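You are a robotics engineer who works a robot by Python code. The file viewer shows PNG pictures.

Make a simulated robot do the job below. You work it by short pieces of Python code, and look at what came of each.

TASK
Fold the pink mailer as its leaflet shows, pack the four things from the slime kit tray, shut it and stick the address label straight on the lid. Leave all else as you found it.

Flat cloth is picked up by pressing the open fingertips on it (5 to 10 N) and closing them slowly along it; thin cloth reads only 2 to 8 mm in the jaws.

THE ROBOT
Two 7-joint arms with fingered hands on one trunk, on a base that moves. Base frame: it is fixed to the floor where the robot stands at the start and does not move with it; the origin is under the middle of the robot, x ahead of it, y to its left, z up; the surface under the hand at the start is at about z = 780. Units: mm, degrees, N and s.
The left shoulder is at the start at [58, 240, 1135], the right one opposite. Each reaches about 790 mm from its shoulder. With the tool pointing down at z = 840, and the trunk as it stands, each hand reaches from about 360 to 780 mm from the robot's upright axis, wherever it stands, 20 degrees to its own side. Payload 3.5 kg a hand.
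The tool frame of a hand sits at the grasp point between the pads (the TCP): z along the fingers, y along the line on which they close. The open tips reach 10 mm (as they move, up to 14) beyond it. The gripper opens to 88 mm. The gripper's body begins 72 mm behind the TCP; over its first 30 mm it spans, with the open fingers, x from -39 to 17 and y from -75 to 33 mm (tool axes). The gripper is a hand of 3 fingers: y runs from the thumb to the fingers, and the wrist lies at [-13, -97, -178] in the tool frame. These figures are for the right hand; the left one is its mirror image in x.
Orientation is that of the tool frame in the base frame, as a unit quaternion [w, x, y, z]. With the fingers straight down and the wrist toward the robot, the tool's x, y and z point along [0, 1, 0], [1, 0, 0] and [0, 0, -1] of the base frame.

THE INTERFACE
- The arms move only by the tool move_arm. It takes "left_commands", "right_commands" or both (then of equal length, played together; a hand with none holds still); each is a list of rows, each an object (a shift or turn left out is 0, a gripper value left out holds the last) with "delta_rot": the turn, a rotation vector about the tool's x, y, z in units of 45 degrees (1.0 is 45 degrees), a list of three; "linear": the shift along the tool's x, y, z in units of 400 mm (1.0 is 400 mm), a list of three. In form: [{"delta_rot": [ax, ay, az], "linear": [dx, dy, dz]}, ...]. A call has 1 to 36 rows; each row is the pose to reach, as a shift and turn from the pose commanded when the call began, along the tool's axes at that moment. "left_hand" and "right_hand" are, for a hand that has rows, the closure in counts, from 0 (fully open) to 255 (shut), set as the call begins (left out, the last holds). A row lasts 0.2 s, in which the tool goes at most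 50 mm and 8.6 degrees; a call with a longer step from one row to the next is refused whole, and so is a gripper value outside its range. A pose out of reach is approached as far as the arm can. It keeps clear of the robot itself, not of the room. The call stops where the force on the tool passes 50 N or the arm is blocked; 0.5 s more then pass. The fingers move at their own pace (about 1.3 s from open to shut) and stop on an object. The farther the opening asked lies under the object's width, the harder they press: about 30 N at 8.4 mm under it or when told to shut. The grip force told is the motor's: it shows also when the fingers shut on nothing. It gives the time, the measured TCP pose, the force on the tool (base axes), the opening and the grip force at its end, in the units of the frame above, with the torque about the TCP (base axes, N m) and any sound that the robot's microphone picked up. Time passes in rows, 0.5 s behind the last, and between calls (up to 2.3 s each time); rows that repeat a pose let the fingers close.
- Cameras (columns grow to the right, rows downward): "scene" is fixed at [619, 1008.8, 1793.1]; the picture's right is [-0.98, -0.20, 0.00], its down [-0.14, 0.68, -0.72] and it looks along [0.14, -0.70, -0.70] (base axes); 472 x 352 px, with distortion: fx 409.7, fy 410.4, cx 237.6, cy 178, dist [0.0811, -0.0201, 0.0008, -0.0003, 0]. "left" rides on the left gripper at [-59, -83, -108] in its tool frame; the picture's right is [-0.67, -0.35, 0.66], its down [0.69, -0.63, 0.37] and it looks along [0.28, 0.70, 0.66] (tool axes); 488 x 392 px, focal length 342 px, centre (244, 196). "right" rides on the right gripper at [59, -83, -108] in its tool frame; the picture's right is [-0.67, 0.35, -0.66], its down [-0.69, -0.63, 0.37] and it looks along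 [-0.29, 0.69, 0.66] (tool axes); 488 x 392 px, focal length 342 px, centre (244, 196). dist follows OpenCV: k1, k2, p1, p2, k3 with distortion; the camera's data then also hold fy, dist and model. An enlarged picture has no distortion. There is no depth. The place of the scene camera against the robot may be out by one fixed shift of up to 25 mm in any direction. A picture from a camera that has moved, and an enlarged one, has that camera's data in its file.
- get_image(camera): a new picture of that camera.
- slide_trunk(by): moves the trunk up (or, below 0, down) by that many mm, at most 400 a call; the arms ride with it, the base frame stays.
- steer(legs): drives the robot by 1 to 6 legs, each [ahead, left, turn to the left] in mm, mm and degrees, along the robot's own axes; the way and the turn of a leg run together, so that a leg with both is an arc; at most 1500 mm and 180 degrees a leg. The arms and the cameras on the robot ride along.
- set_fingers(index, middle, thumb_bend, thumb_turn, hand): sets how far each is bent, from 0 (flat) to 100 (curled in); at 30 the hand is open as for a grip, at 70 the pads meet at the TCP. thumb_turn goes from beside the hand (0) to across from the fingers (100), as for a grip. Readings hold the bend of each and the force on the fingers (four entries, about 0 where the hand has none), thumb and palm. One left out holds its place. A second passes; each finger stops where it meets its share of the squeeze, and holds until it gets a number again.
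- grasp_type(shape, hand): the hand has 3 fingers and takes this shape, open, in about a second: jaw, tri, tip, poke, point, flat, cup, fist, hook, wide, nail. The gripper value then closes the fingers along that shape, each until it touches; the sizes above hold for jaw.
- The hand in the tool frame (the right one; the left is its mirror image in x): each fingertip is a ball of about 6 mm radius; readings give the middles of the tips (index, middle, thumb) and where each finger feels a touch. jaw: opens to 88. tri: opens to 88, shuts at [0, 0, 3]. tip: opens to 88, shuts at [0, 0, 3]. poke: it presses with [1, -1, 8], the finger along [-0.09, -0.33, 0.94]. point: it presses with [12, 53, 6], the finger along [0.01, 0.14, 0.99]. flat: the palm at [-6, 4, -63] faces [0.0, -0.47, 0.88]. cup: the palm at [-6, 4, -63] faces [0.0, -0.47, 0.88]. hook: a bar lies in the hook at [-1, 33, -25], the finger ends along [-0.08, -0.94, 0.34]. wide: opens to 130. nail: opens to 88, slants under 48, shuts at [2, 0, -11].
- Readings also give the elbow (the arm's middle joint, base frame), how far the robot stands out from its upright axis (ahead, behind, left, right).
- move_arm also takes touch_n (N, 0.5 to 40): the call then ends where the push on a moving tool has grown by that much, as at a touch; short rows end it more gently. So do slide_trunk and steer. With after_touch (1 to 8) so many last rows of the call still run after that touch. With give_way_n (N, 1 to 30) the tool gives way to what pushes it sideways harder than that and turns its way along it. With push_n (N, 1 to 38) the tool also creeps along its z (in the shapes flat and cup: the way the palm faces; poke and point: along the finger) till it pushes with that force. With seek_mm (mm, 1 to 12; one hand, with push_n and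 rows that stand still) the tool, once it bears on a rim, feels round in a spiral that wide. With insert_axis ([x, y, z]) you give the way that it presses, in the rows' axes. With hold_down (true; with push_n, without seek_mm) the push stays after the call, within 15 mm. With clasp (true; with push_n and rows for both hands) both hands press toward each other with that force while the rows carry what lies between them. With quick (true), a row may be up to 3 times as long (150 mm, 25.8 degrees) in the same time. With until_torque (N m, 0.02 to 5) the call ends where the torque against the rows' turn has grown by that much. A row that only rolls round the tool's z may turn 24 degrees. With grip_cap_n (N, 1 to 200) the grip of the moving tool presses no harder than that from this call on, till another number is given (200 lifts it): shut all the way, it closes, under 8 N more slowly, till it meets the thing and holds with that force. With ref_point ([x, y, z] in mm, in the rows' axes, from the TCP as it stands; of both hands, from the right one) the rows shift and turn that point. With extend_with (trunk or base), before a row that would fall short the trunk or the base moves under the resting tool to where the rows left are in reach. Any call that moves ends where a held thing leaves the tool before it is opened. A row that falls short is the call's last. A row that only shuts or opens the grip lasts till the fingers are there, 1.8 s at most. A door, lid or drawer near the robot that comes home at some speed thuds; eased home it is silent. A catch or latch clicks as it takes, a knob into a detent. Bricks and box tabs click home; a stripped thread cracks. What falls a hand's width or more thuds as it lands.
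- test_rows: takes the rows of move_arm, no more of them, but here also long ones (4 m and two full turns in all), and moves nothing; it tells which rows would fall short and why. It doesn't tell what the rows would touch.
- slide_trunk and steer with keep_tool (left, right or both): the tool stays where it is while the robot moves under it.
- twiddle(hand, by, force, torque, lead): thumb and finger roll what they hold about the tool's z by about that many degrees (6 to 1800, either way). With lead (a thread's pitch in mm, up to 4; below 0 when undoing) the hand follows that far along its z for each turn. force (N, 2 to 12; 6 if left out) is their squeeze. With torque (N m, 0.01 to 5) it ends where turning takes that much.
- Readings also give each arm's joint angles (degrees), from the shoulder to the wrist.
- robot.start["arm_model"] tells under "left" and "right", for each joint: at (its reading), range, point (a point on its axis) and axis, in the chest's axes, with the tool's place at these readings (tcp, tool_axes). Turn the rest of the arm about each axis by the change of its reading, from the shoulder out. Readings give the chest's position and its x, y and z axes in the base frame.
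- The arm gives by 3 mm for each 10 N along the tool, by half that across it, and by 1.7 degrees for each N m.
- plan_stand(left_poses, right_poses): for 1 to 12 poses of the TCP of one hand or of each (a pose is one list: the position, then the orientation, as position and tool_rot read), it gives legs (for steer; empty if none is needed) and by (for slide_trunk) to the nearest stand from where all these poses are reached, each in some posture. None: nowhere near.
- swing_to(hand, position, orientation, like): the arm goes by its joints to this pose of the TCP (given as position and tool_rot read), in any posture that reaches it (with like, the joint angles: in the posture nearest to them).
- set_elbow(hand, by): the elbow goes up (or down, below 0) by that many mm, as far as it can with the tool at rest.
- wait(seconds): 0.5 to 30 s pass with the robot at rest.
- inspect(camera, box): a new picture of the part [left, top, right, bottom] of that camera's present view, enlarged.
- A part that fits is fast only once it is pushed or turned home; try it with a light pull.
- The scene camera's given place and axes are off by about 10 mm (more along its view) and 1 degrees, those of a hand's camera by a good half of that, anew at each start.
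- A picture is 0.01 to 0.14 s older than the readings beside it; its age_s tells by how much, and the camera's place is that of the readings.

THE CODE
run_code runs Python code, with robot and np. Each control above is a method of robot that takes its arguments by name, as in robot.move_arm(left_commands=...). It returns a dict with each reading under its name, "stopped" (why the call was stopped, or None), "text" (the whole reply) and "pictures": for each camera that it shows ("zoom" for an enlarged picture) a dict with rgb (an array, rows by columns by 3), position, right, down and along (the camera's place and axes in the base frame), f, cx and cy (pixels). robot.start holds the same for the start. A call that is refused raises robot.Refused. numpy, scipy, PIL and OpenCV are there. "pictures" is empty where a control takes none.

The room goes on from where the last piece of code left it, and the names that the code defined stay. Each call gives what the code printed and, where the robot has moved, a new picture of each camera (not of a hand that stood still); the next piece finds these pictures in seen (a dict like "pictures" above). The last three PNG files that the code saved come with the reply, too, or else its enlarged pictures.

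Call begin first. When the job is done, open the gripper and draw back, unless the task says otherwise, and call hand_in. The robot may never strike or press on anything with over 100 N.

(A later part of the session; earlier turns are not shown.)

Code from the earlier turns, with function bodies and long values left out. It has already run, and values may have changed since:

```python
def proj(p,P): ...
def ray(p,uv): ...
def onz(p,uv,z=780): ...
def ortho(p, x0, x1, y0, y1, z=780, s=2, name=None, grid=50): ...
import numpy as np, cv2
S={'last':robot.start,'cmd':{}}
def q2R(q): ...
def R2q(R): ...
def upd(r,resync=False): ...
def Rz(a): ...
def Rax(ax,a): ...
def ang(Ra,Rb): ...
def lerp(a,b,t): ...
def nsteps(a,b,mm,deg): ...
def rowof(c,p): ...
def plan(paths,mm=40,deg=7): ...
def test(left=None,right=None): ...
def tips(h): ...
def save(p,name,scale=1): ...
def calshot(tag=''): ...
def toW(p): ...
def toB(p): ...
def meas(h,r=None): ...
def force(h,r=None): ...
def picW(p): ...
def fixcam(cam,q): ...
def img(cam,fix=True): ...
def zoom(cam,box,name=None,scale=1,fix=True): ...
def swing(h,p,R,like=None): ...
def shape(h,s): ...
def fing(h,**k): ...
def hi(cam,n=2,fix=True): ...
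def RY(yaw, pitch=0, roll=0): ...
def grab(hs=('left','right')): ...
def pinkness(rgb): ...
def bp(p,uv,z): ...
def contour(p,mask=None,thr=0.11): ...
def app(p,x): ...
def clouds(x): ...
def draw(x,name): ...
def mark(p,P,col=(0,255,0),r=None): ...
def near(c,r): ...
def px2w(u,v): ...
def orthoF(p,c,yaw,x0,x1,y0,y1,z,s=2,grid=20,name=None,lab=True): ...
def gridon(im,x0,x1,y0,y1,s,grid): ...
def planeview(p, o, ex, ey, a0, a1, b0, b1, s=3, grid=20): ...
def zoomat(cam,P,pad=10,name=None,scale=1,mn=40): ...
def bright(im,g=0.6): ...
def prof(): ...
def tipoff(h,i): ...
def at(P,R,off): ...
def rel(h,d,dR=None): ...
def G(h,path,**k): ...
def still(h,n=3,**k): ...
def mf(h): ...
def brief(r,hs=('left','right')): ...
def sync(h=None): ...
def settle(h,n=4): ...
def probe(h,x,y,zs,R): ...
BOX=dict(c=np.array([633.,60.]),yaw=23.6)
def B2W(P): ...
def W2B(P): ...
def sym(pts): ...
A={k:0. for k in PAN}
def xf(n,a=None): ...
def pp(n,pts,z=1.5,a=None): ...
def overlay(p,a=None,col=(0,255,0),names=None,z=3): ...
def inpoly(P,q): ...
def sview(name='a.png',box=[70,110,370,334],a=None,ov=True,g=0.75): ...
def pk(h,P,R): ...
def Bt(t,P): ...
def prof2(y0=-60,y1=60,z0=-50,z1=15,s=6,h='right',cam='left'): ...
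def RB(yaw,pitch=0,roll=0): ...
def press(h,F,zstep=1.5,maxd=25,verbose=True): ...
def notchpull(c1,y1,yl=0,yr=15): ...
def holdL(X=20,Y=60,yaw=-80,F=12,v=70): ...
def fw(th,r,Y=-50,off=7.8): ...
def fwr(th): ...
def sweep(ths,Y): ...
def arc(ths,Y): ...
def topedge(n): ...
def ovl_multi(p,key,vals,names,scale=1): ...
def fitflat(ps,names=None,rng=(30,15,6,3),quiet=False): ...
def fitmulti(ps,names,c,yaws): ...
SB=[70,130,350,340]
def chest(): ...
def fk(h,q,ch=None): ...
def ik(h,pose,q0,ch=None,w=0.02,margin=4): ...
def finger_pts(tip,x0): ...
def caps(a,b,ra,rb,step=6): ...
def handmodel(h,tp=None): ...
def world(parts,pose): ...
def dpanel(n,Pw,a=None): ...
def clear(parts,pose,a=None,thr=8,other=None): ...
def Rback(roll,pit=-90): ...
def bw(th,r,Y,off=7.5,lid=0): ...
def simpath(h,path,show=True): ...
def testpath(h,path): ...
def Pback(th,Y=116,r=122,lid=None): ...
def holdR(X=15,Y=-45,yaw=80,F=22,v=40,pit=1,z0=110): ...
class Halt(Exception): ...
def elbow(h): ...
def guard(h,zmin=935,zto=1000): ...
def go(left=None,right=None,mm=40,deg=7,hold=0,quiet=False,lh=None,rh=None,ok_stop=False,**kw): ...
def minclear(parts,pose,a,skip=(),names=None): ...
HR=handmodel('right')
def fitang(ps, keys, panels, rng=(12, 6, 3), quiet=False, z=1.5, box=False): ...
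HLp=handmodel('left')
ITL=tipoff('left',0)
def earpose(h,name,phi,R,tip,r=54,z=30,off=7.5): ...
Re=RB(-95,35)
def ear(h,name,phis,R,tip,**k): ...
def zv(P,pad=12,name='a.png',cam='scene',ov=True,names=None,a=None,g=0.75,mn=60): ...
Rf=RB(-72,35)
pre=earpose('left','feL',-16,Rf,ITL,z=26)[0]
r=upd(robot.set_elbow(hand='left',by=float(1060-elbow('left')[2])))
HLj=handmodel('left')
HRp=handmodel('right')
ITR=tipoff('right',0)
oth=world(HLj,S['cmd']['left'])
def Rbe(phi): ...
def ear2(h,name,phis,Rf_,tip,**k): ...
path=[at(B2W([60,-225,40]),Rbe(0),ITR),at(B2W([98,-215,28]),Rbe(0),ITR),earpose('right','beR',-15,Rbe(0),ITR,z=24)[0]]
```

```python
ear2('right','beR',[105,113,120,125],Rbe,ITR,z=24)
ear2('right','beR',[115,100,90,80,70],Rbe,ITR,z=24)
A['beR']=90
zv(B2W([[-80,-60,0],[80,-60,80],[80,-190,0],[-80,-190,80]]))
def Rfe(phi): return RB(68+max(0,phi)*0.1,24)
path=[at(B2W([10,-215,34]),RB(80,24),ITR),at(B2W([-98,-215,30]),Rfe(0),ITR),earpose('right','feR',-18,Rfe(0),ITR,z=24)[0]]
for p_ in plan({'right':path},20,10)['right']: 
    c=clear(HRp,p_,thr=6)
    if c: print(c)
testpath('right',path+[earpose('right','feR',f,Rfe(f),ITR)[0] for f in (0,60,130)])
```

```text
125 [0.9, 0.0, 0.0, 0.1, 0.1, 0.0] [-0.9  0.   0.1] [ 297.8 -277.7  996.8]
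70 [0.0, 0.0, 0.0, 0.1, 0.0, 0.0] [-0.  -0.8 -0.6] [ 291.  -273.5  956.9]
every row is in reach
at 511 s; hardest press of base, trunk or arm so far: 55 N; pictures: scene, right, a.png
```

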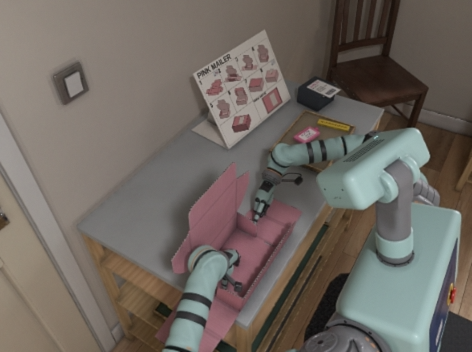

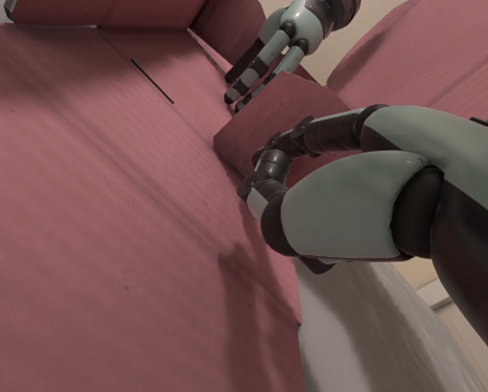

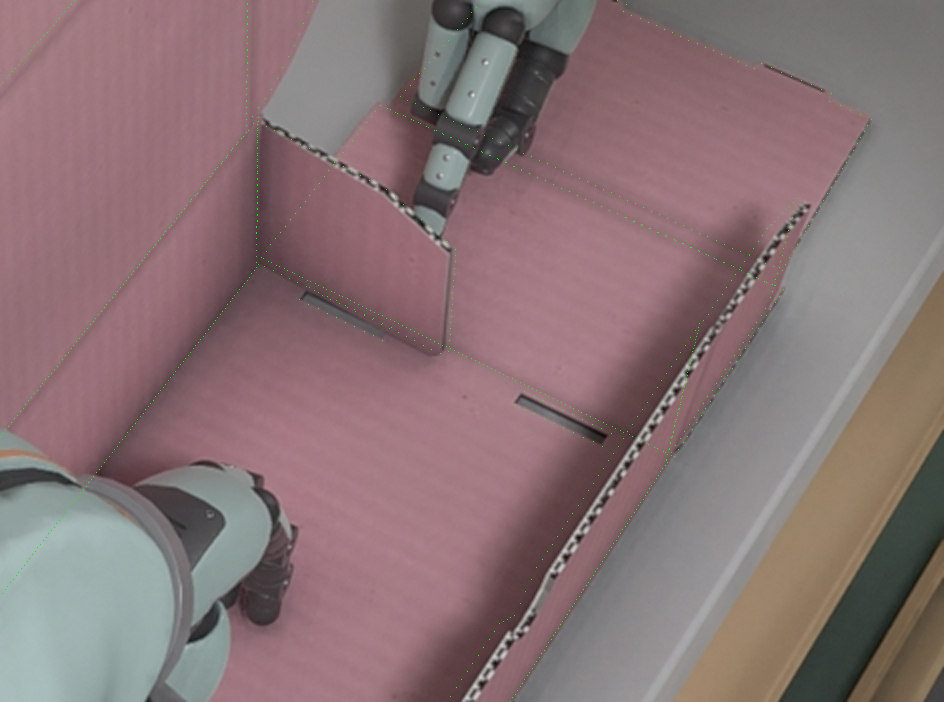

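```python
A['beR']=91.5
G('right',path,quiet=True,mm=25,hold=1); print(elbow('right'))
ear2('right','feR',[-8,5,15,25,35,45],Rfe,ITR,z=24)
ear2('right','feR',[55,65,75,85,95],Rfe,ITR,z=24)
ear2('right','feR',[105,113,120,127],Rfe,ITR,z=24)
ear2('right','feR',[115,100,90,80,70],Rfe,ITR,z=24)
A['feR']=90
G('right',rel('right',[0,-50,40]),quiet=True)
zv(B2W([[-80,-60,0],[80,-60,80],[80,-190,0],[-80,-190,80]]))
save(overlay(hi('right'),z=1.5),'b.png')
```

```text
[ 119.3 -323.2  996.1]
45 [1.2, 0.0, 0.0, 0.0, 0.0, 0.1] [-0.5  0.1  0.1] [ 173.  -314.3  959.9]
95 [0.8, 0.1, 0.0, 0.0, 0.0, 0.1] [ 0.6 -0.8  0.1] [ 224.2 -300.8  934.5]
127 [0.9, 0.0, 0.0, 0.0, 0.0, 0.1] [ 1.1 -0.  -0.9] [ 246.1 -286.1  925.4]
  [elbow right raised 925 -> 1001]
70 [0.1, 0.1, 0.0, 0.0, 0.0, 0.0] [-0.2  0.5  0. ] [ 228.4 -311.2 1015.4]
at 527 s; hardest press of base, trunk or arm so far: 55 N; pictures: scene, right, a.png, b.png
```

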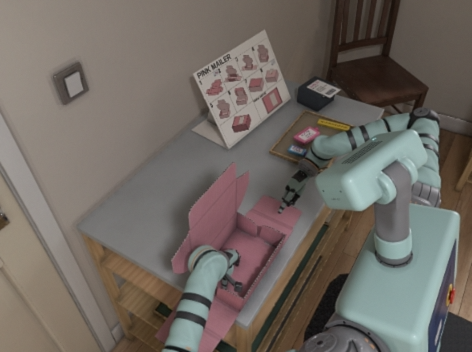

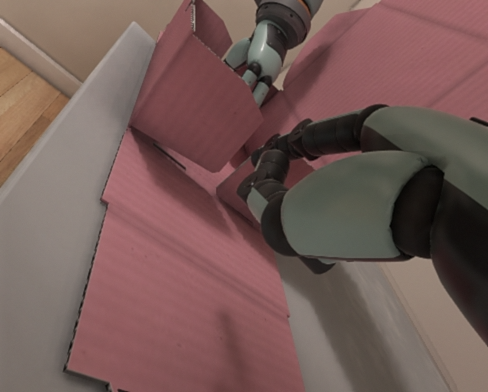

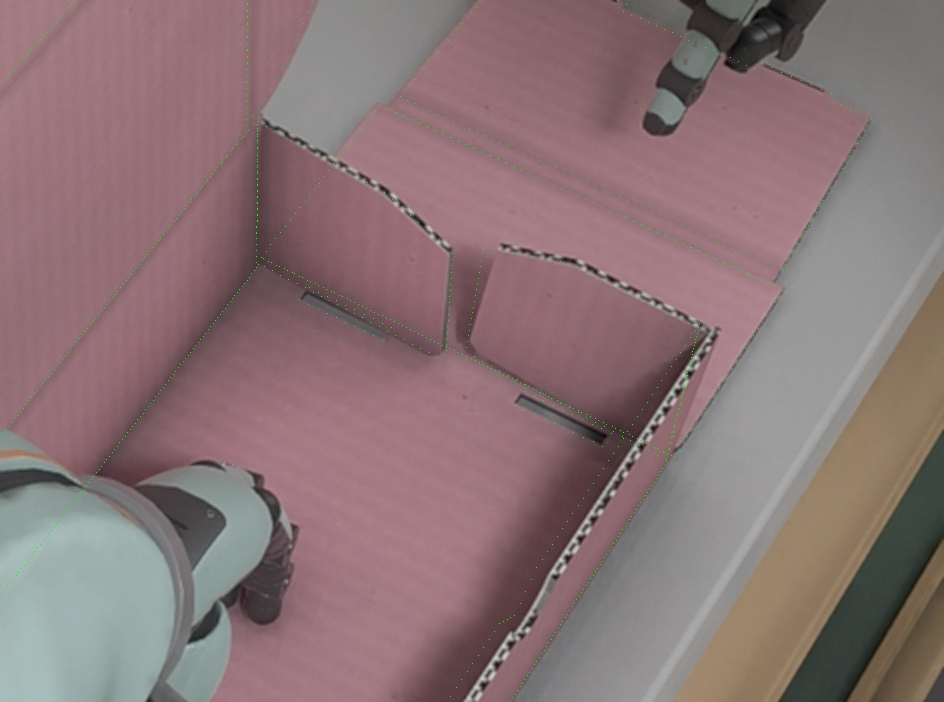

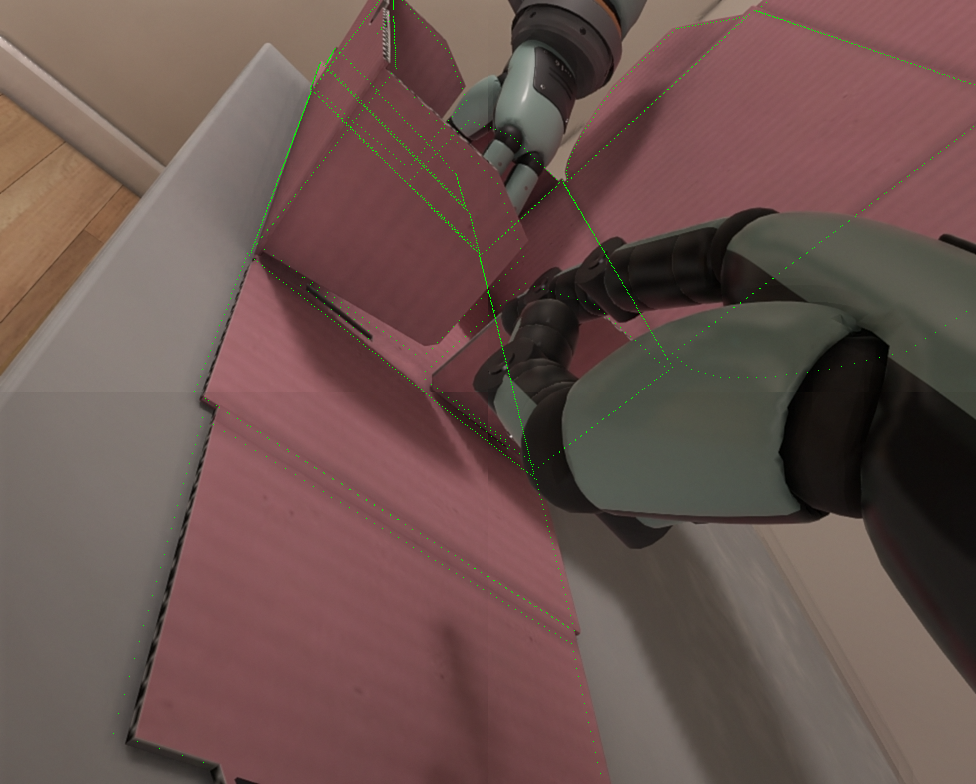

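```python
A['front']=81
Rp=RB(35,20)
path=[at(B2W([-60,-200,75]),RB(60,24),ITR),at(B2W([-125,-170,65]),RB(45,20),ITR),at(B2W([-110,-70,58]),Rp,ITR)]
for p_ in plan({'right':path},20,10)['right']: 
    c=clear(HRp,p_,thr=6,other=oth)
    if c: print(c)
assert testpath('right',path)
G('right',path,quiet=True,mm=25)
for th in (80,85,89,92,94):
    r=G('right',at(fw(th,58,-70,7.5),Rp,ITR),hold=2,mm=6,quiet=True); print(th,r['right_finger forces'],mf('right'))
    if r['right_finger forces'][0]>4: break
G('right',at(B2W([-110,-70,60]),Rp,ITR),quiet=True,mm=6,hold=2)
A['front']=87
zv(B2W([[-80,-60,0],[80,-60,80],[80,-190,0],[-80,-190,80]]))
```

```text
right hand would fall short: row 2, 3, 4 (row 2: joint 4 at its end (1 is at the shoulder); short by 48.0 mm and 9.0 degrees; the last pose is in reach with the trunk moved by 100.0 mm; with extend_with the robot looks for a place from which the rows are in reach)
Traceback (most recent call last):
  File "code61", line 8, in <module>
    assert testpath('right',path)
           ~~~~~~~~^^^^^^^^^^^^^^
AssertionError
at 527 s; hardest press of base, trunk or arm so far: 55 N; pictures: scene
```

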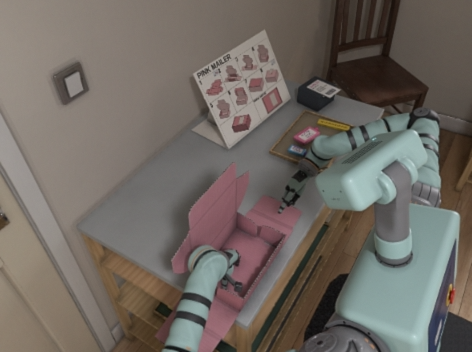

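```python
G('left',rel('left',[0,0,125]),quiet=True,mm=20)
G('right',rel('right',[0,0,50]),quiet=True)
r=upd(robot.steer(legs=[[-55,0,0]],keep_tool='both'),True); r=upd(robot.slide_trunk(by=55,keep_tool='both'),True)
print(toW(r['robot x, y, heading'][:2]+[0]),chest()[0],elbow('left'),elbow('right'),meas('left')[0],meas('right')[0])
path=[(B2W([0,40,125]),RB(-80,1)),(B2W([0,40,16]),RB(-80,1))]
assert testpath('left',path)
G('left',path,quiet=True,mm=25,hold=2); press('left',12); print(elbow('left'))
path=[at(B2W([-60,-200,95]),RB(60,24),ITR),at(B2W([-125,-170,65]),RB(45,20),ITR),at(B2W([-110,-70,58]),Rp,ITR)]
assert testpath('right',path)
G('right',path,quiet=True,mm=25)
for th in (80,85,89,92,94):
    r=G('right',at(fw(th,58,-70,7.5),Rp,ITR),hold=2,mm=6,quiet=True); print(th,r['right_finger forces'],mf('right'))
    if r['right_finger forces'][0]>4: break
G('right',at(B2W([-110,-70,60]),Rp,ITR),quiet=True,mm=6,hold=2)
A['front']=87
zv(B2W([[-80,-60,0],[80,-60,80],[80,-190,0],[-80,-190,80]]))
```

```text
[left off target by 31.4 mm 0.1 deg]
t=527.9
  l p=[491.8 258.5 806.3] e=[0. 0. 0.] F=[-0.2  0.3  0.3] w=64.6 ff=[0.0, 0.0, 0.1, 0.0, 0.1, 0.1]
  hardest press of base, trunk or arm so far: 55 N
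  stops so far: 3
  stopped in row 3 (left hand): the held thing left the tool; the commanded pose is now the measured one
Traceback (most recent call last):
  File "code62", line 2, in <module>
    G('left',rel('left',[0,0,125]),quiet=True,mm=20)
    ~^^^^^^^^^^^^^^^^^^^^^^^^^^^^^^^^^^^^^^^^^^^^^^^
  File "code46", line 40, in go
    print(brief(r,hs)); raise Halt(str(r['stopped']))
                        ^^^^^^^^^^^^^^^^^^^^^^^^^^^^^
Halt: stopped in row 3 (left hand): the held thing left the tool; the commanded pose is now the measured one
at 528 s; hardest press of base, trunk or arm so far: 55 N; pictures: scene, left
```

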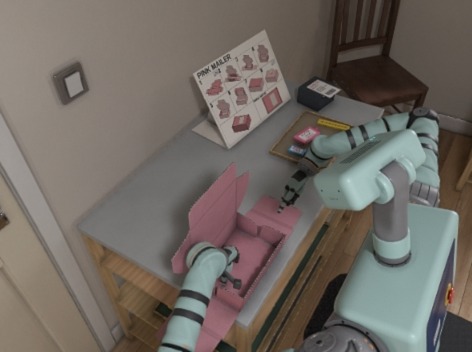

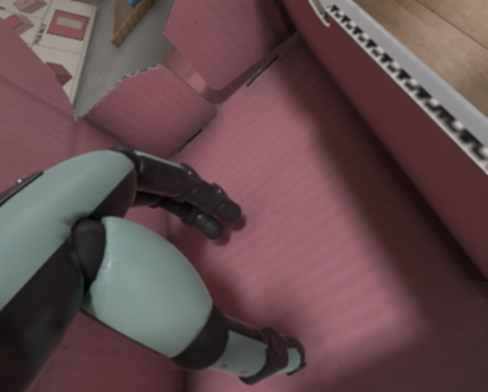

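```python
def unpress(h,dz=120):
    tgt=rel(h,[0,0,dz]); G(h,rel(h,[0,0,18]),quiet=True,mm=9,ok_stop=True); G(h,tgt,quiet=True,mm=25)
G('left',rel('left',[0,0,100]),quiet=True,mm=25)
G('right',rel('right',[0,0,50]),quiet=True)
r=upd(robot.steer(legs=[[-55,0,0]],keep_tool='both'),True); r=upd(robot.slide_trunk(by=55,keep_tool='both'),True)
print(toW(r['robot x, y, heading'][:2]+[0]),chest()[0],elbow('left'),elbow('right'),meas('left')[0],meas('right')[0])
path=[(B2W([0,40,125]),RB(-80,1)),(B2W([0,40,16]),RB(-80,1))]
assert testpath('left',path)
G('left',path,quiet=True,mm=25,hold=2); press('left',12); print(elbow('left'))
path=[at(B2W([-60,-200,95]),RB(60,24),ITR),at(B2W([-125,-170,65]),RB(45,20),ITR),at(B2W([-110,-70,58]),Rp,ITR)]
assert testpath('right',path)
G('right',path,quiet=True,mm=25)
for th in (80,85,89,92,94):
    r=G('right',at(fw(th,58,-70,7.5),Rp,ITR),hold=2,mm=6,quiet=True); print(th,r['right_finger forces'],mf('right'))
    if r['right_finger forces'][0]>4: break
G('right',at(B2W([-110,-70,60]),Rp,ITR),quiet=True,mm=6,hold=2)
A['front']=87
zv(B2W([[-80,-60,0],[80,-60,80],[80,-190,0],[-80,-190,80]]))
```

```text
[-18.1 215.3   0. ] [  13.8  216.4 1100.9] [ 329.2  596.  1030.9] [ 161.9 -302.6 1037.5] [491.8 258.  906.3] [454.5 -23.  878.8]
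every row is in reach
press left [ 0.  39.8  6.4] [-0.2  0.2 12.7] [0.0, 2.8, 0.0, 0.0, 10.5, 0.1]
[308.2 585.  966.1]
right hand would fall short: row 3, 4 (row 3: joint 4 at its end (1 is at the shoulder); short by 26.0 mm and 2.0 degrees; the last pose is in reach with the trunk moved by 50.0 mm; with extend_with the robot looks for a place from which the rows are in reach)
Traceback (most recent call last):
  File "code63", line 12, in <module>
    assert testpath('right',path)
           ~~~~~~~~^^^^^^^^^^^^^^
AssertionError
at 542 s; hardest press of base, trunk or arm so far: 55 N; pictures: scene, right, left
```

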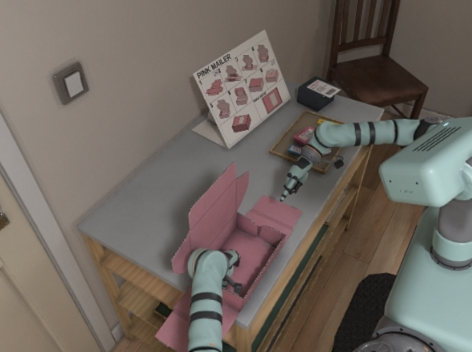

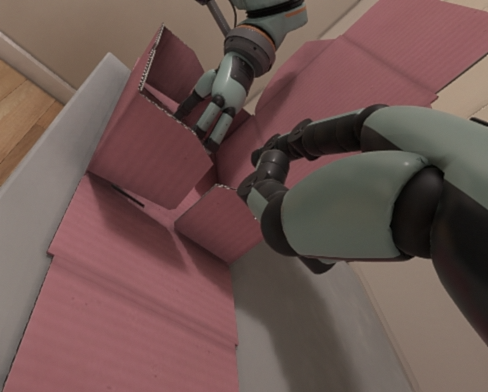

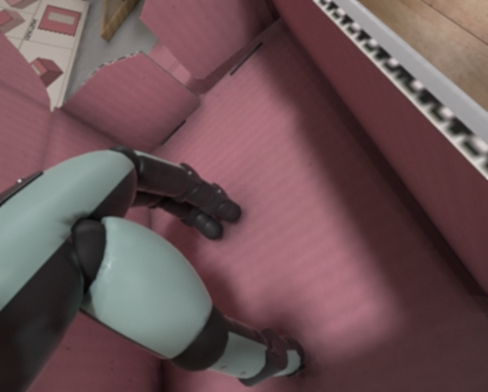

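```python
Rp=RB(66,15)
path=[at(B2W([-60,-200,95]),RB(70,20),ITR),at(B2W([-115,-160,65]),Rp,ITR),at(B2W([-108,-90,58]),Rp,ITR)]
for p_ in plan({'right':path},20,10)['right']+[at(fw(91,58,-90,7.5),Rp,ITR)]: 
    a=dict(A); c=clear(HRp,p_,thr=6,other=oth)
    if c: print(c)
assert testpath('right',path)
G('right',path,quiet=True,mm=25)
for th in (80,85,89,92,94):
    r=G('right',at(fw(th,58,-90,7.5),Rp,ITR),hold=2,mm=6,quiet=True); print(th,r['right_finger forces'],mf('right'))
    if r['right_finger forces'][0]>4: break
G('right',at(B2W([-108,-90,60]),Rp,ITR),quiet=True,mm=6,hold=2)
A['front']=87
zv(B2W([[-80,-60,0],[80,-60,80],[80,-190,0],[-80,-190,80]]))
```

```text
['index/front -3', 'indextip/front -5', 'thumbtip/front 4', 'thumbtip/feR 5']
every row is in reach
80 [0.0, 0.0, 0.0, 0.0, 0.0, 0.0] [ 0.  -0.1 -0.3]
85 [0.4, 0.1, 0.0, 0.0, 0.1, 0.0] [-0.3  0.3 -0.2]
89 [0.8, 0.0, 0.0, 0.1, 0.0, 0.0] [-0.7  0.1 -0.5]
92 [0.9, 0.0, 0.0, 0.0, 0.1, 0.0] [-1.  -0.2  0.1]
94 [1.9, 0.1, 0.0, 0.0, 0.1, 0.1] [-2.2 -0.1  0.3]
at 552 s; hardest press of base, trunk or arm so far: 55 N; pictures: scene, right, a.png
```

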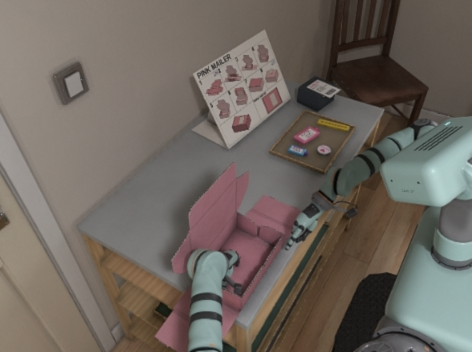

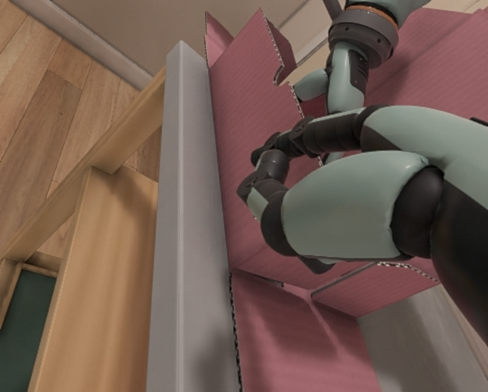

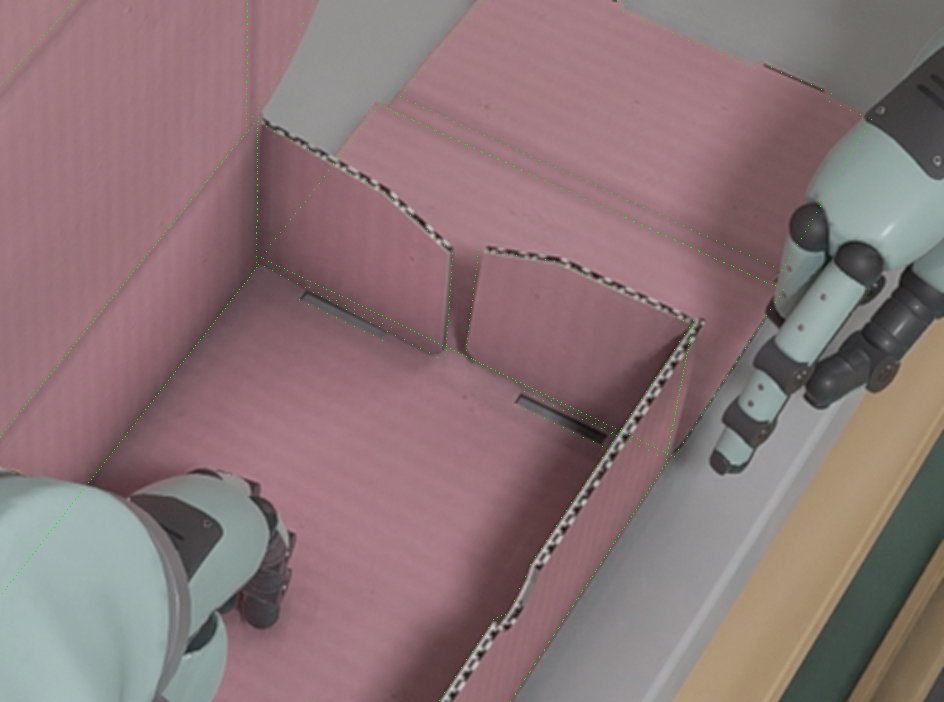

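```python
A['front']=86
unpress('left',125)
G('left',(B2W([0,330,130]),RB(-88,25)),quiet=True)
G('right',[rel('right',[-5,0,70]),(B2W([-10,-70,130]),RB(80,1))],quiet=True)
shape('right','jaw'); still('right',4,rh=90,quiet=True); HRj=handmodel('right')
path=[(B2W([0,-55,125]),RB(82,1)),(B2W([0,-55,16]),RB(82,1))]
for p_ in plan({'right':path},20,10)['right']: 
    c=clear(HRj,p_,thr=6)
    if c: print(c)
assert testpath('right',path)
G('right',path,quiet=True,mm=25,hold=2); press('right',18); print(elbow('right'))
shape('left','nail'); still('left',5,lh=140,quiet=True); fing('left',index=5,middle=5); still('left',6,quiet=True); print(S['last']['left_fingertips'])
HLh=handmodel('left'); THL=tipoff('left',2); oth=world(HRj,S['cmd']['right'])
def sidea(s,th,psi):
    a=dict(A); a['s'+s]=th; a['p'+s]=psi/2; a['i'+s]=psi/2; return a
def sidept(s,th,psi,rho,off=7.7,X=0):
    return pp('i'+s,[(X,(204.5+rho)*(1 if s=='L' else -1))],1.5-off,sidea(s,th,psi))[0]
seq=[(0,0,66,48),(5,4,66,48),(15,10,64,46),(30,15,62,44),(45,15,60,40),(60,15,60,36),(75,15,60,32),(90,15,60,28),(90,30,60,25)]
for th,psi,rho,pit in seq:
    print(th,psi,clear(HLh,at(sidept('L',th,psi,rho),RB(-90,pit),THL),sidea('L',th,psi),thr=6,other=oth))
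pathL=[at(B2W([0,310,40]),RB(-90,48),THL),at(B2W([0,305,-14]),RB(-90,48),THL),at(B2W([0,271,-12]),RB(-90,48),THL)]
testpath('left',pathL+[at(sidept('L',th,psi,rho),RB(-90,pit),THL) for th,psi,rho,pit in seq])
```

```text
['indextip/base 5', 'middletip/base 5', 'thumbtip/base 4']
every row is in reach
press right [  0.  -54.8   3.9] [-0.3  0.4 18.3] [3.4, 0.7, 0.0, 0.1, 14.7, 0.0]
[ 311.7 -163.2  998.2]
[[-9.7, 75.6, -15.8], [9.2, 81.4, -11.0], [-0.4, -26.5, -11.0]]
0 0 ['thumb/iL 1', 'thumbtip/iL -0']
5 4 ['thumb/iL 2', 'thumbtip/iL -0']
15 10 ['thumb/iL 5', 'thumbtip/iL -0']
30 15 ['thumbtip/iL -0']
45 15 ['thumbtip/iL -0']
60 15 ['thumbtip/iL -0']
75 15 ['thumbtip/iL -0']
90 15 ['thumbtip/iL -0']
90 30 ['thumbtip/iL -0']
every row is in reach
at 580 s; hardest press of base, trunk or arm so far: 55 N; pictures: scene, right, left
```

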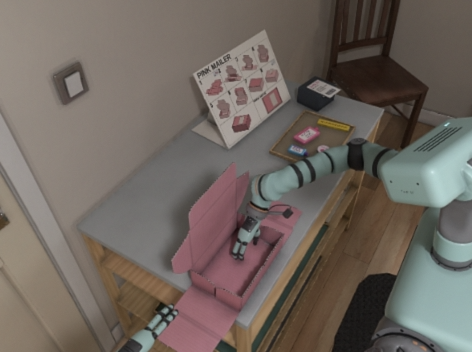

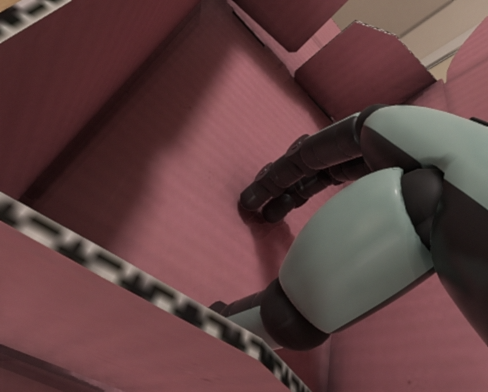

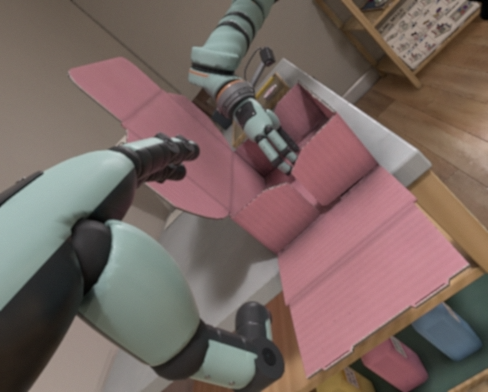

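```python
MT=tipoff('left',1)
Rn=RB(-60,40)
def lidpt(th,r,Y,off):
    a=dict(A);a['back']=th;a['lid']=0; return pp('lid',[(77+r,Y)],1.5+off,a)[0]
path=[at(B2W([20,170,190]),Rn,MT),at(lidpt(100,150,85,7.5),Rn,MT)]
for p_ in plan({'left':path},20,10)['left']+[at(lidpt(90,150,85,7.5),Rn,MT)]: 
    c=clear(HLh,p_,thr=8,other=oth)
    if c: print(c)
assert testpath('left',path)
G('left',path,quiet=True,mm=25)
for th in (92,86,80,76):
    r=G('left',at(lidpt(th,150,85,7.5),Rn,MT),hold=1,mm=8,quiet=True); print(th,r['left_finger forces'])
G('left',path[::-1],quiet=True,mm=10)
fitang([sview(None,SB)],['back','lid'],['lid','tuck','dL','dR'],rng=(20,12,6,3)); sview('a.png',box=SB)
```

```text
['middle/lid 1', 'middle/dL 7', 'middletip/lid -3']
every row is in reach
92 [0.0, 0.2, 0.0, 0.0, 0.1, 0.1]
86 [0.0, 0.2, 0.0, 0.0, 0.0, 0.1]
80 [0.0, 0.4, 0.0, 0.1, 0.0, 0.1]
76 [0.0, 0.2, 0.0, 0.0, 0.1, 0.1]
angles {'back': np.float64(89.1), 'lid': np.float64(-1.8)}  136 0.44
at 593 s; hardest press of base, trunk or arm so far: 55 N; pictures: scene, left, a.png
```

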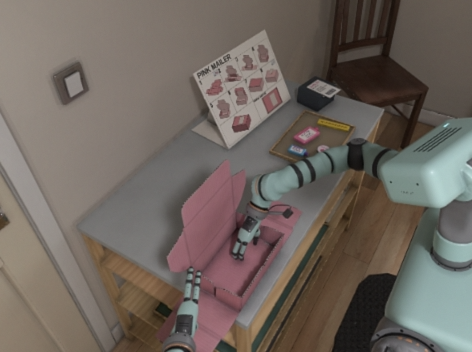

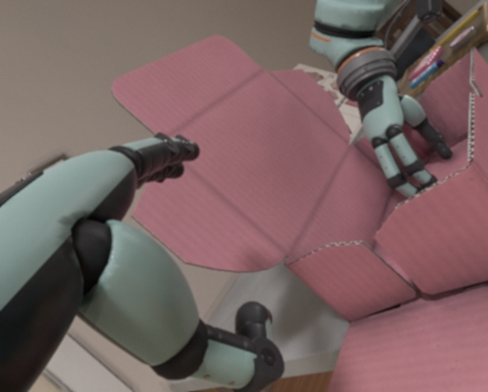

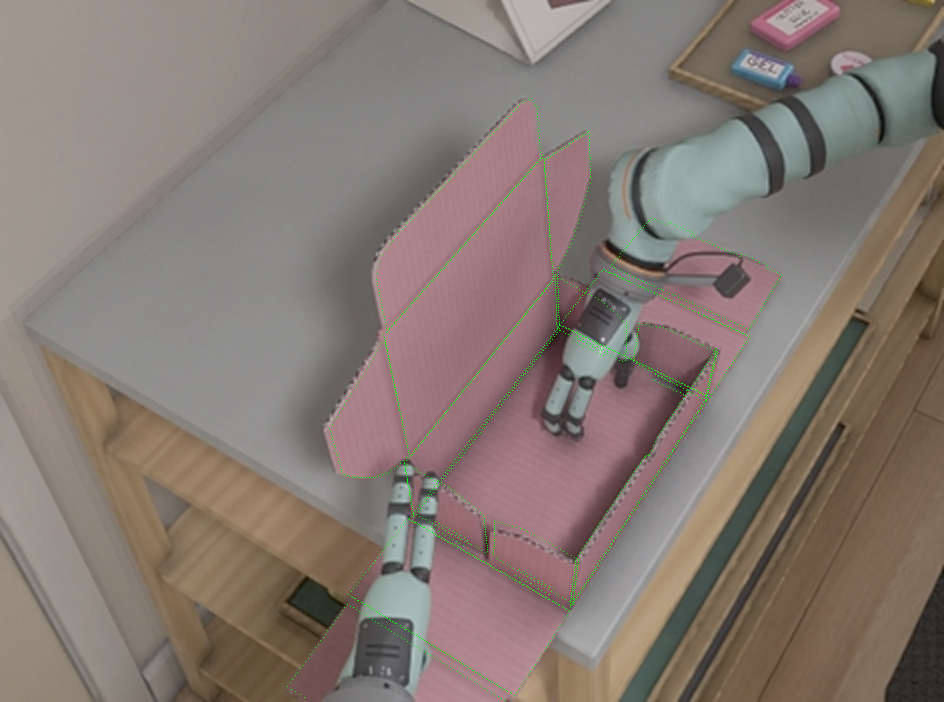

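```python
path=[(B2W([0,330,150]),RB(-88,40))]+pathL
assert testpath('left',path)
G('left',path,quiet=True,mm=25)
for th,psi,rho,pit in seq[:6]:
    r=G('left',at(sidept('L',th,psi,rho),RB(-90,pit),THL),hold=1,mm=9,quiet=True); print(th,psi,r['left_finger forces'],mf('left'),r.get('left_touch'))
A.update(sidea('L',60,15)); 
LB=B2W([[-90,20,0],[90,20,170],[90,290,0],[-90,290,170]])
zv(LB)
```

```text
left hand would fall short: row 2 (row 2: joint 5 at its end (1 is at the shoulder); short by 4.0 mm and 1.0 degrees; another posture of the arm reaches the last pose; with extend_with the robot looks for a place from which the rows are in reach)
Traceback (most recent call last):
  File "code67", line 3, in <module>
    assert testpath('left',path)
           ~~~~~~~~^^^^^^^^^^^^^
AssertionError
at 593 s; hardest press of base, trunk or arm so far: 55 N; pictures: scene
```

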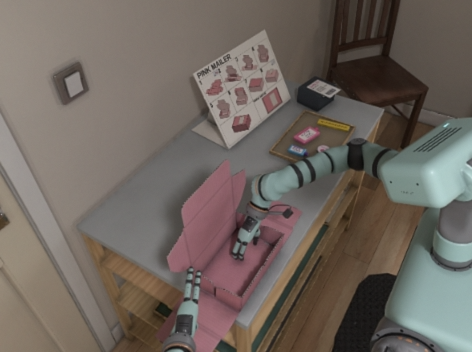

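```python
print(S['last']['left_joint angles'],elbow('left'))
path=[(B2W([0,300,140]),RB(-75,30)),(B2W([0,310,70]),RB(-85,30))]+pathL
assert testpath('left',path)
G('left',path,quiet=True,mm=25)
for th,psi,rho,pit in seq[:6]:
    r=G('left',at(sidept('L',th,psi,rho),RB(-90,pit),THL),hold=1,mm=9,quiet=True); print(th,psi,r['left_finger forces'],mf('left'),r.get('left_touch'))
A.update(sidea('L',60,15)); 
LB=B2W([[-90,20,0],[90,20,170],[90,290,0],[-90,290,170]])
zv(LB)
```

```text
[17.4, 53.1, -0.6, 111.3, 123.6, -54.9, -36.7] [122.2 691.  914.7]
every row is in reach
0 0 [0.1, 0.0, 0.0, 0.0, 0.1, 0.0] [-0.   0.4 -0.2] None
5 4 [0.0, 0.0, 0.0, 0.0, 0.4, 0.0] [ 0.5 -0.4 -0.4] [None, None, [0.3, -21.5, -15.8]]
15 10 [0.1, 0.0, 0.1, 0.0, 0.7, 0.0] [ 0.1  0.4 -0.1] [None, None, [-0.1, -20.6, -13.5]]
30 15 [0.0, 0.0, 0.0, 0.1, 1.0, 0.0] [ 0.3  0.4 -0.7] [None, None, [0.1, -21.9, -11.4]]
45 15 [0.1, 0.0, 0.1, 0.1, 1.0, 0.0] [ 0.7  0.2 -0.6] [None, None, [0.2, -22.2, -9.8]]
60 15 [0.1, 0.0, 0.0, 0.0, 1.0, 0.0] [0.4 1.  0.2] [None, None, [1.9, -23.0, -5.9]]
at 606 s; hardest press of base, trunk or arm so far: 55 N; pictures: scene, left, a.png
```

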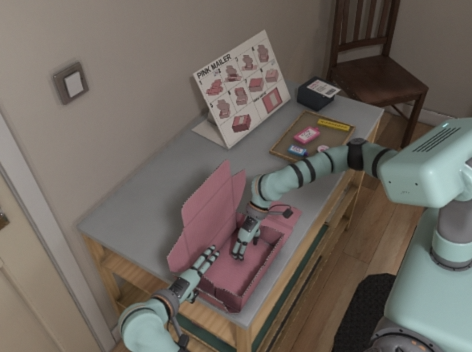

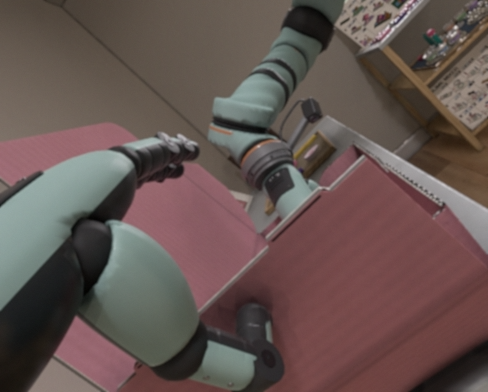

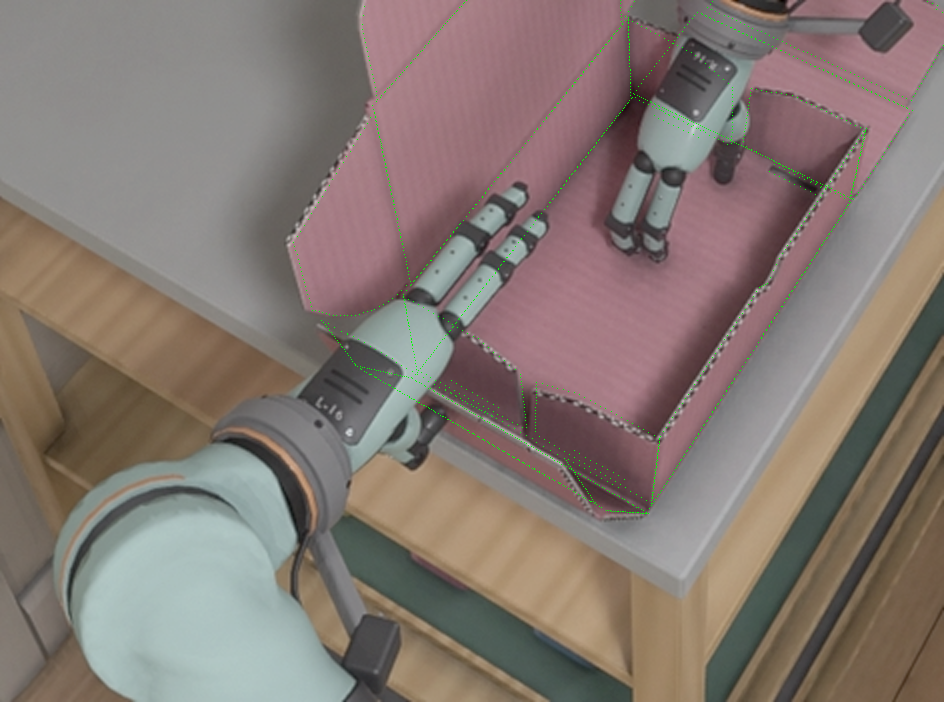

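```python
seq2=[(70,15,60,33),(80,15,60,31),(90,16,60,30),(90,32,60,30),(90,48,60,32),(90,64,60,34),(90,78,60,36)]
for th,psi,rho,pit in seq2:
    print(th,psi,clear(HLh,at(sidept('L',th,psi,rho),RB(-90,pit),THL),sidea('L',th,psi),thr=6,other=oth))
for th,psi,rho,pit in seq2[:5]:
    r=G('left',at(sidept('L',th,psi,rho),RB(-90,pit),THL),hold=1,mm=9,quiet=True); print(th,psi,r['left_finger forces'],mf('left'),r.get('left_touch'))
A.update(sidea('L',th,psi)); 
LB=B2W([[-90,20,0],[90,20,170],[90,200,0],[-90,200,170]])
zv(LB)
```

```text
70 15 ['thumbtip/iL -0']
80 15 ['thumbtip/iL -0']
90 16 ['thumbtip/iL -0']
90 32 ['thumbtip/iL -0']
90 48 ['thumbtip/iL -0']
90 64 ['thumb/iL 4', 'thumbtip/iL -0']
90 78 ['thumb/iL 2', 'thumbtip/iL -0']
70 15 [0.0, 0.1, 0.0, 0.0, 0.7, 0.0] [ 0.   0.9 -0.1] [None, None, [1.1, -22.9, -3.7]]
80 15 [0.0, 0.1, 0.0, 0.0, 0.7, 0.0] [0.5 0.7 0.7] [None, None, [2.8, -23.2, -3.9]]
90 16 [0.0, 0.1, 0.1, 0.0, 0.7, 0.0] [-0.4  0.5  0.1] [None, None, [1.5, -22.7, -4.4]]
90 32 [0.0, 0.1, 0.0, 0.1, 1.8, 0.0] [0.2 2.2 0.2] [None, None, [1.8, -23.4, -3.8]]
90 48 [0.0, 0.1, 0.0, 0.0, 2.1, 0.1] [-0.9  2.2  1.2] [None, None, [1.7, -24.6, -3.7]]
at 611 s; hardest press of base, trunk or arm so far: 55 N; pictures: scene, left, a.png
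```

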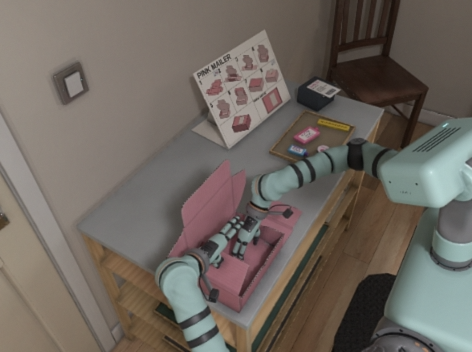

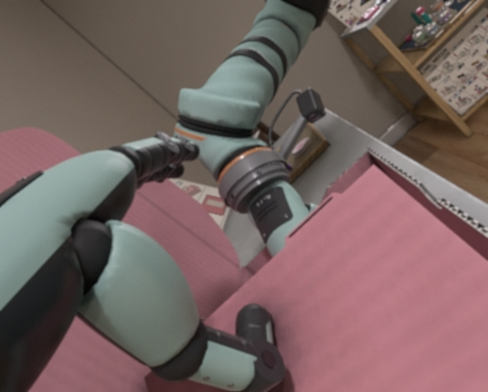

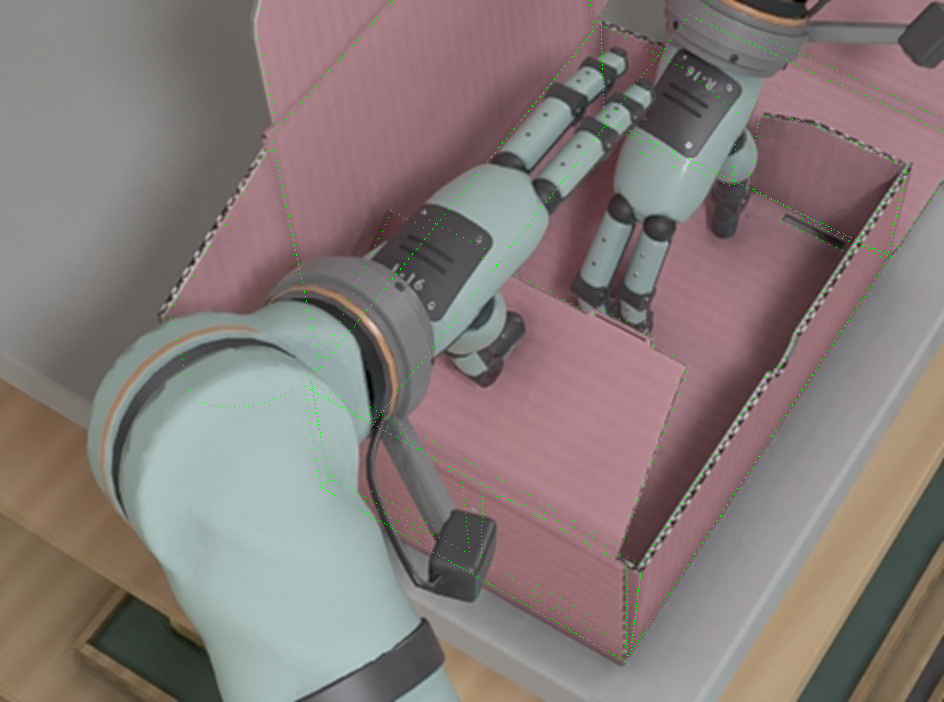

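```python
for th,psi,rho,pit in seq2[5:]:
    r=G('left',at(sidept('L',th,psi,rho),RB(-90,pit-4),THL),hold=1,mm=9,quiet=True); print(th,psi,r['left_finger forces'],mf('left'),r.get('left_touch'))
A.update(sidea('L',th,psi)); zv(LB,name='b.png')
back=[(90,60,60,30),(88,40,60,30),(78,32,60,30),(65,25,60,32),(52,20,60,35),(40,15,62,38)]
G('left',[at(sidept('L',th,psi,rho),RB(-90,pit),THL) for th,psi,rho,pit in back],mm=10,hold=2,quiet=True); print(S['last']['left_finger forces'])
G('left',rel('left',[0,70,10]),quiet=True)
A.update(sidea('L',58,22)); zv(LB,pad=20)
```

```text
90 64 [0.0, 0.0, 0.0, 0.1, 1.8, 0.1] [0.4 1.8 1.6] [None, None, [2.9, -23.2, -3.7]]
90 78 [0.0, 0.0, 0.1, 0.0, 1.5, 0.0] [1.2 0.5 2. ] [None, None, [4.1, -30.3, -5.3]]
[0.0, 0.1, 0.0, 0.0, 0.0, 0.0]
at 620 s; hardest press of base, trunk or arm so far: 55 N; pictures: scene, left, b.png, a.png
```

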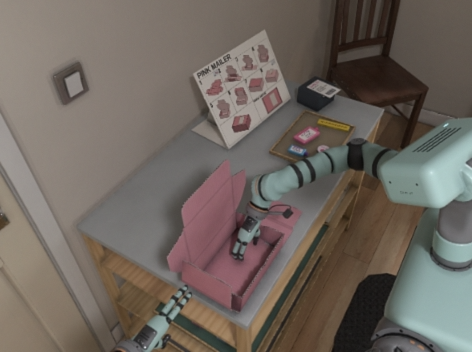

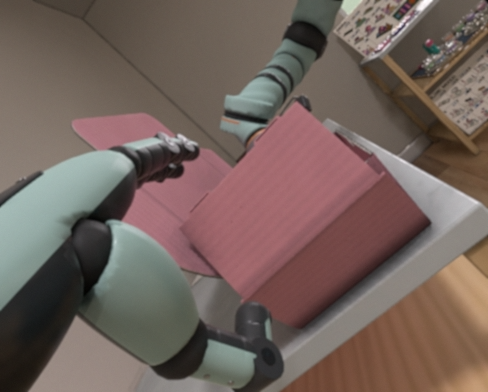

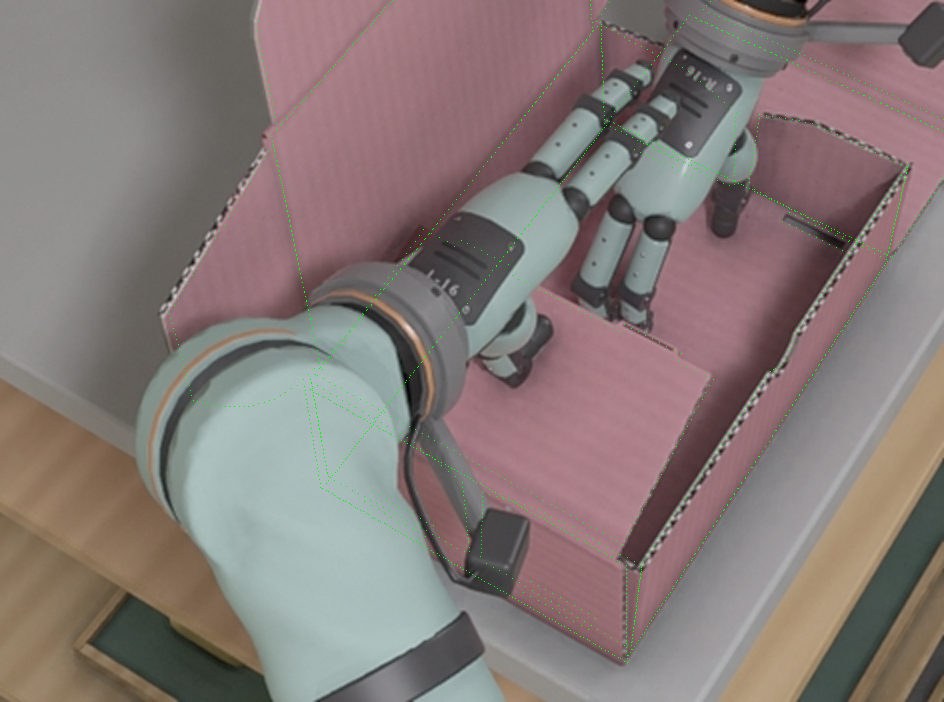

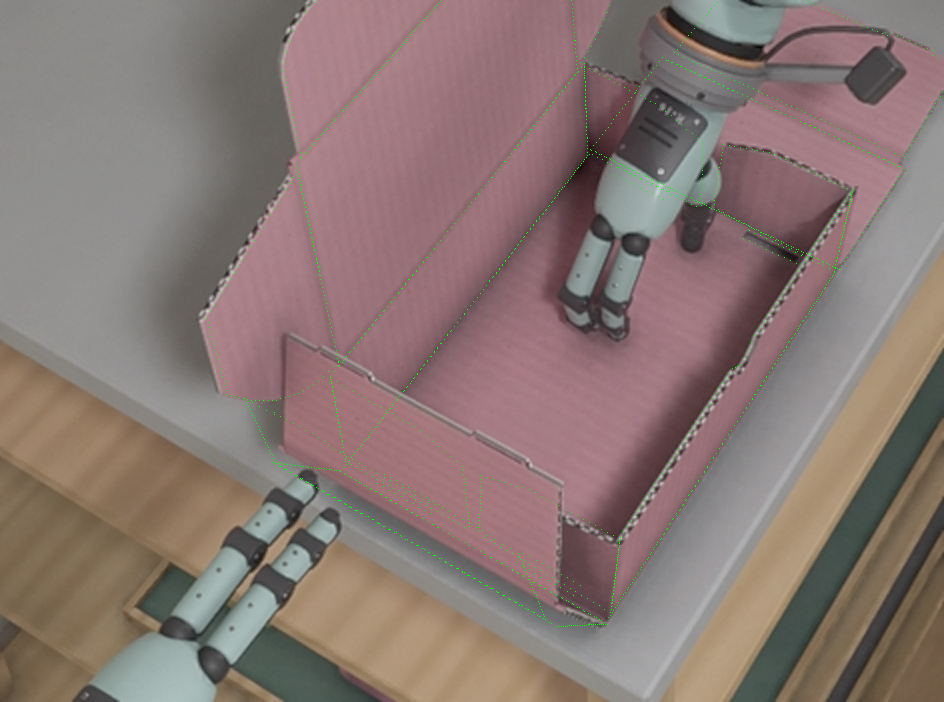

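```python
def fitside(s,ps):
    best=None
    for th in(60,66,72):
        for psi in(15,25,35):
            A.update(sidea(s,th,psi)); fitang(ps,['s'+s,'p'+s,'i'+s],['s'+s,'i'+s],rng=(8,4,3),quiet=True); print(round(A['s'+s],1),round(A['p'+s]+A['i'+s],1),end=' | ')
    print()
p1=zv(LB,pad=20,name=None)[0]; p2=hi('left')
print([ (n,np.round(W2B(onz(p2,uv,780+z)),0)) for n,uv,z in []])
def tri(obs):
    M=np.zeros((3,3));b=np.zeros(3)
    for p,uv in obs:
        o,d=ray(p,uv); Q=np.eye(3)-np.outer(d,d); M+=Q;b+=Q@o
    X=np.linalg.solve(M,b); return X,[round(float(np.linalg.norm(np.cross(X-ray(p,uv)[0],ray(p,uv)[1]))),1) for p,uv in obs]
def onX(p,uv,X):
    o,d=ray(p,uv); ob=W2B(o); db=d@Rz(BOX['yaw']); return ob+db*(X-ob[0])/db[0]
print('tip corner',onX(p2,(297*2,100*2),-71),'spine',onX(p2,(385*2,172*2),-78))
shape('left','jaw')
JT={}
for v in (70,100,130,160,190,220):
    still('left',3,lh=v,quiet=True); JT[v]=np.array(S['last']['left_fingertips']); print(v,JT[v].tolist(),S['last']['left_gripper_width'])
still('left',4,lh=70,quiet=True)
```

```text
[]
tip corner [-71.  135.4 155.5] spine [-78.  140.2  69.2]
70 [[-5.4, 36.7, 3.3], [9.6, 38.6, 3.5], [-0.1, -38.2, 3.3]] 63.9
100 [[-5.0, 32.3, 3.1], [9.1, 33.3, 2.5], [0.2, -33.1, 2.7]] 54.6
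130 [[-5.3, 26.9, 2.2], [8.8, 26.7, 3.4], [-0.2, -27.7, 2.3]] 42.9
160 [[-4.8, 21.9, 4.1], [8.7, 21.8, 3.4], [-0.5, -22.5, 1.7]] 32.4
190 [[-5.2, 17.3, 3.9], [8.9, 17.1, 3.9], [-0.2, -18.4, 1.8]] 21.4
220 [[-4.8, 12.3, 3.0], [9.0, 11.9, 3.0], [-0.4, -13.7, 2.8]] 11.5
at 631 s; hardest press of base, trunk or arm so far: 55 N; pictures: scene, left, 774_zoom.png, 775_zoom.png, 776_zoom.png
```

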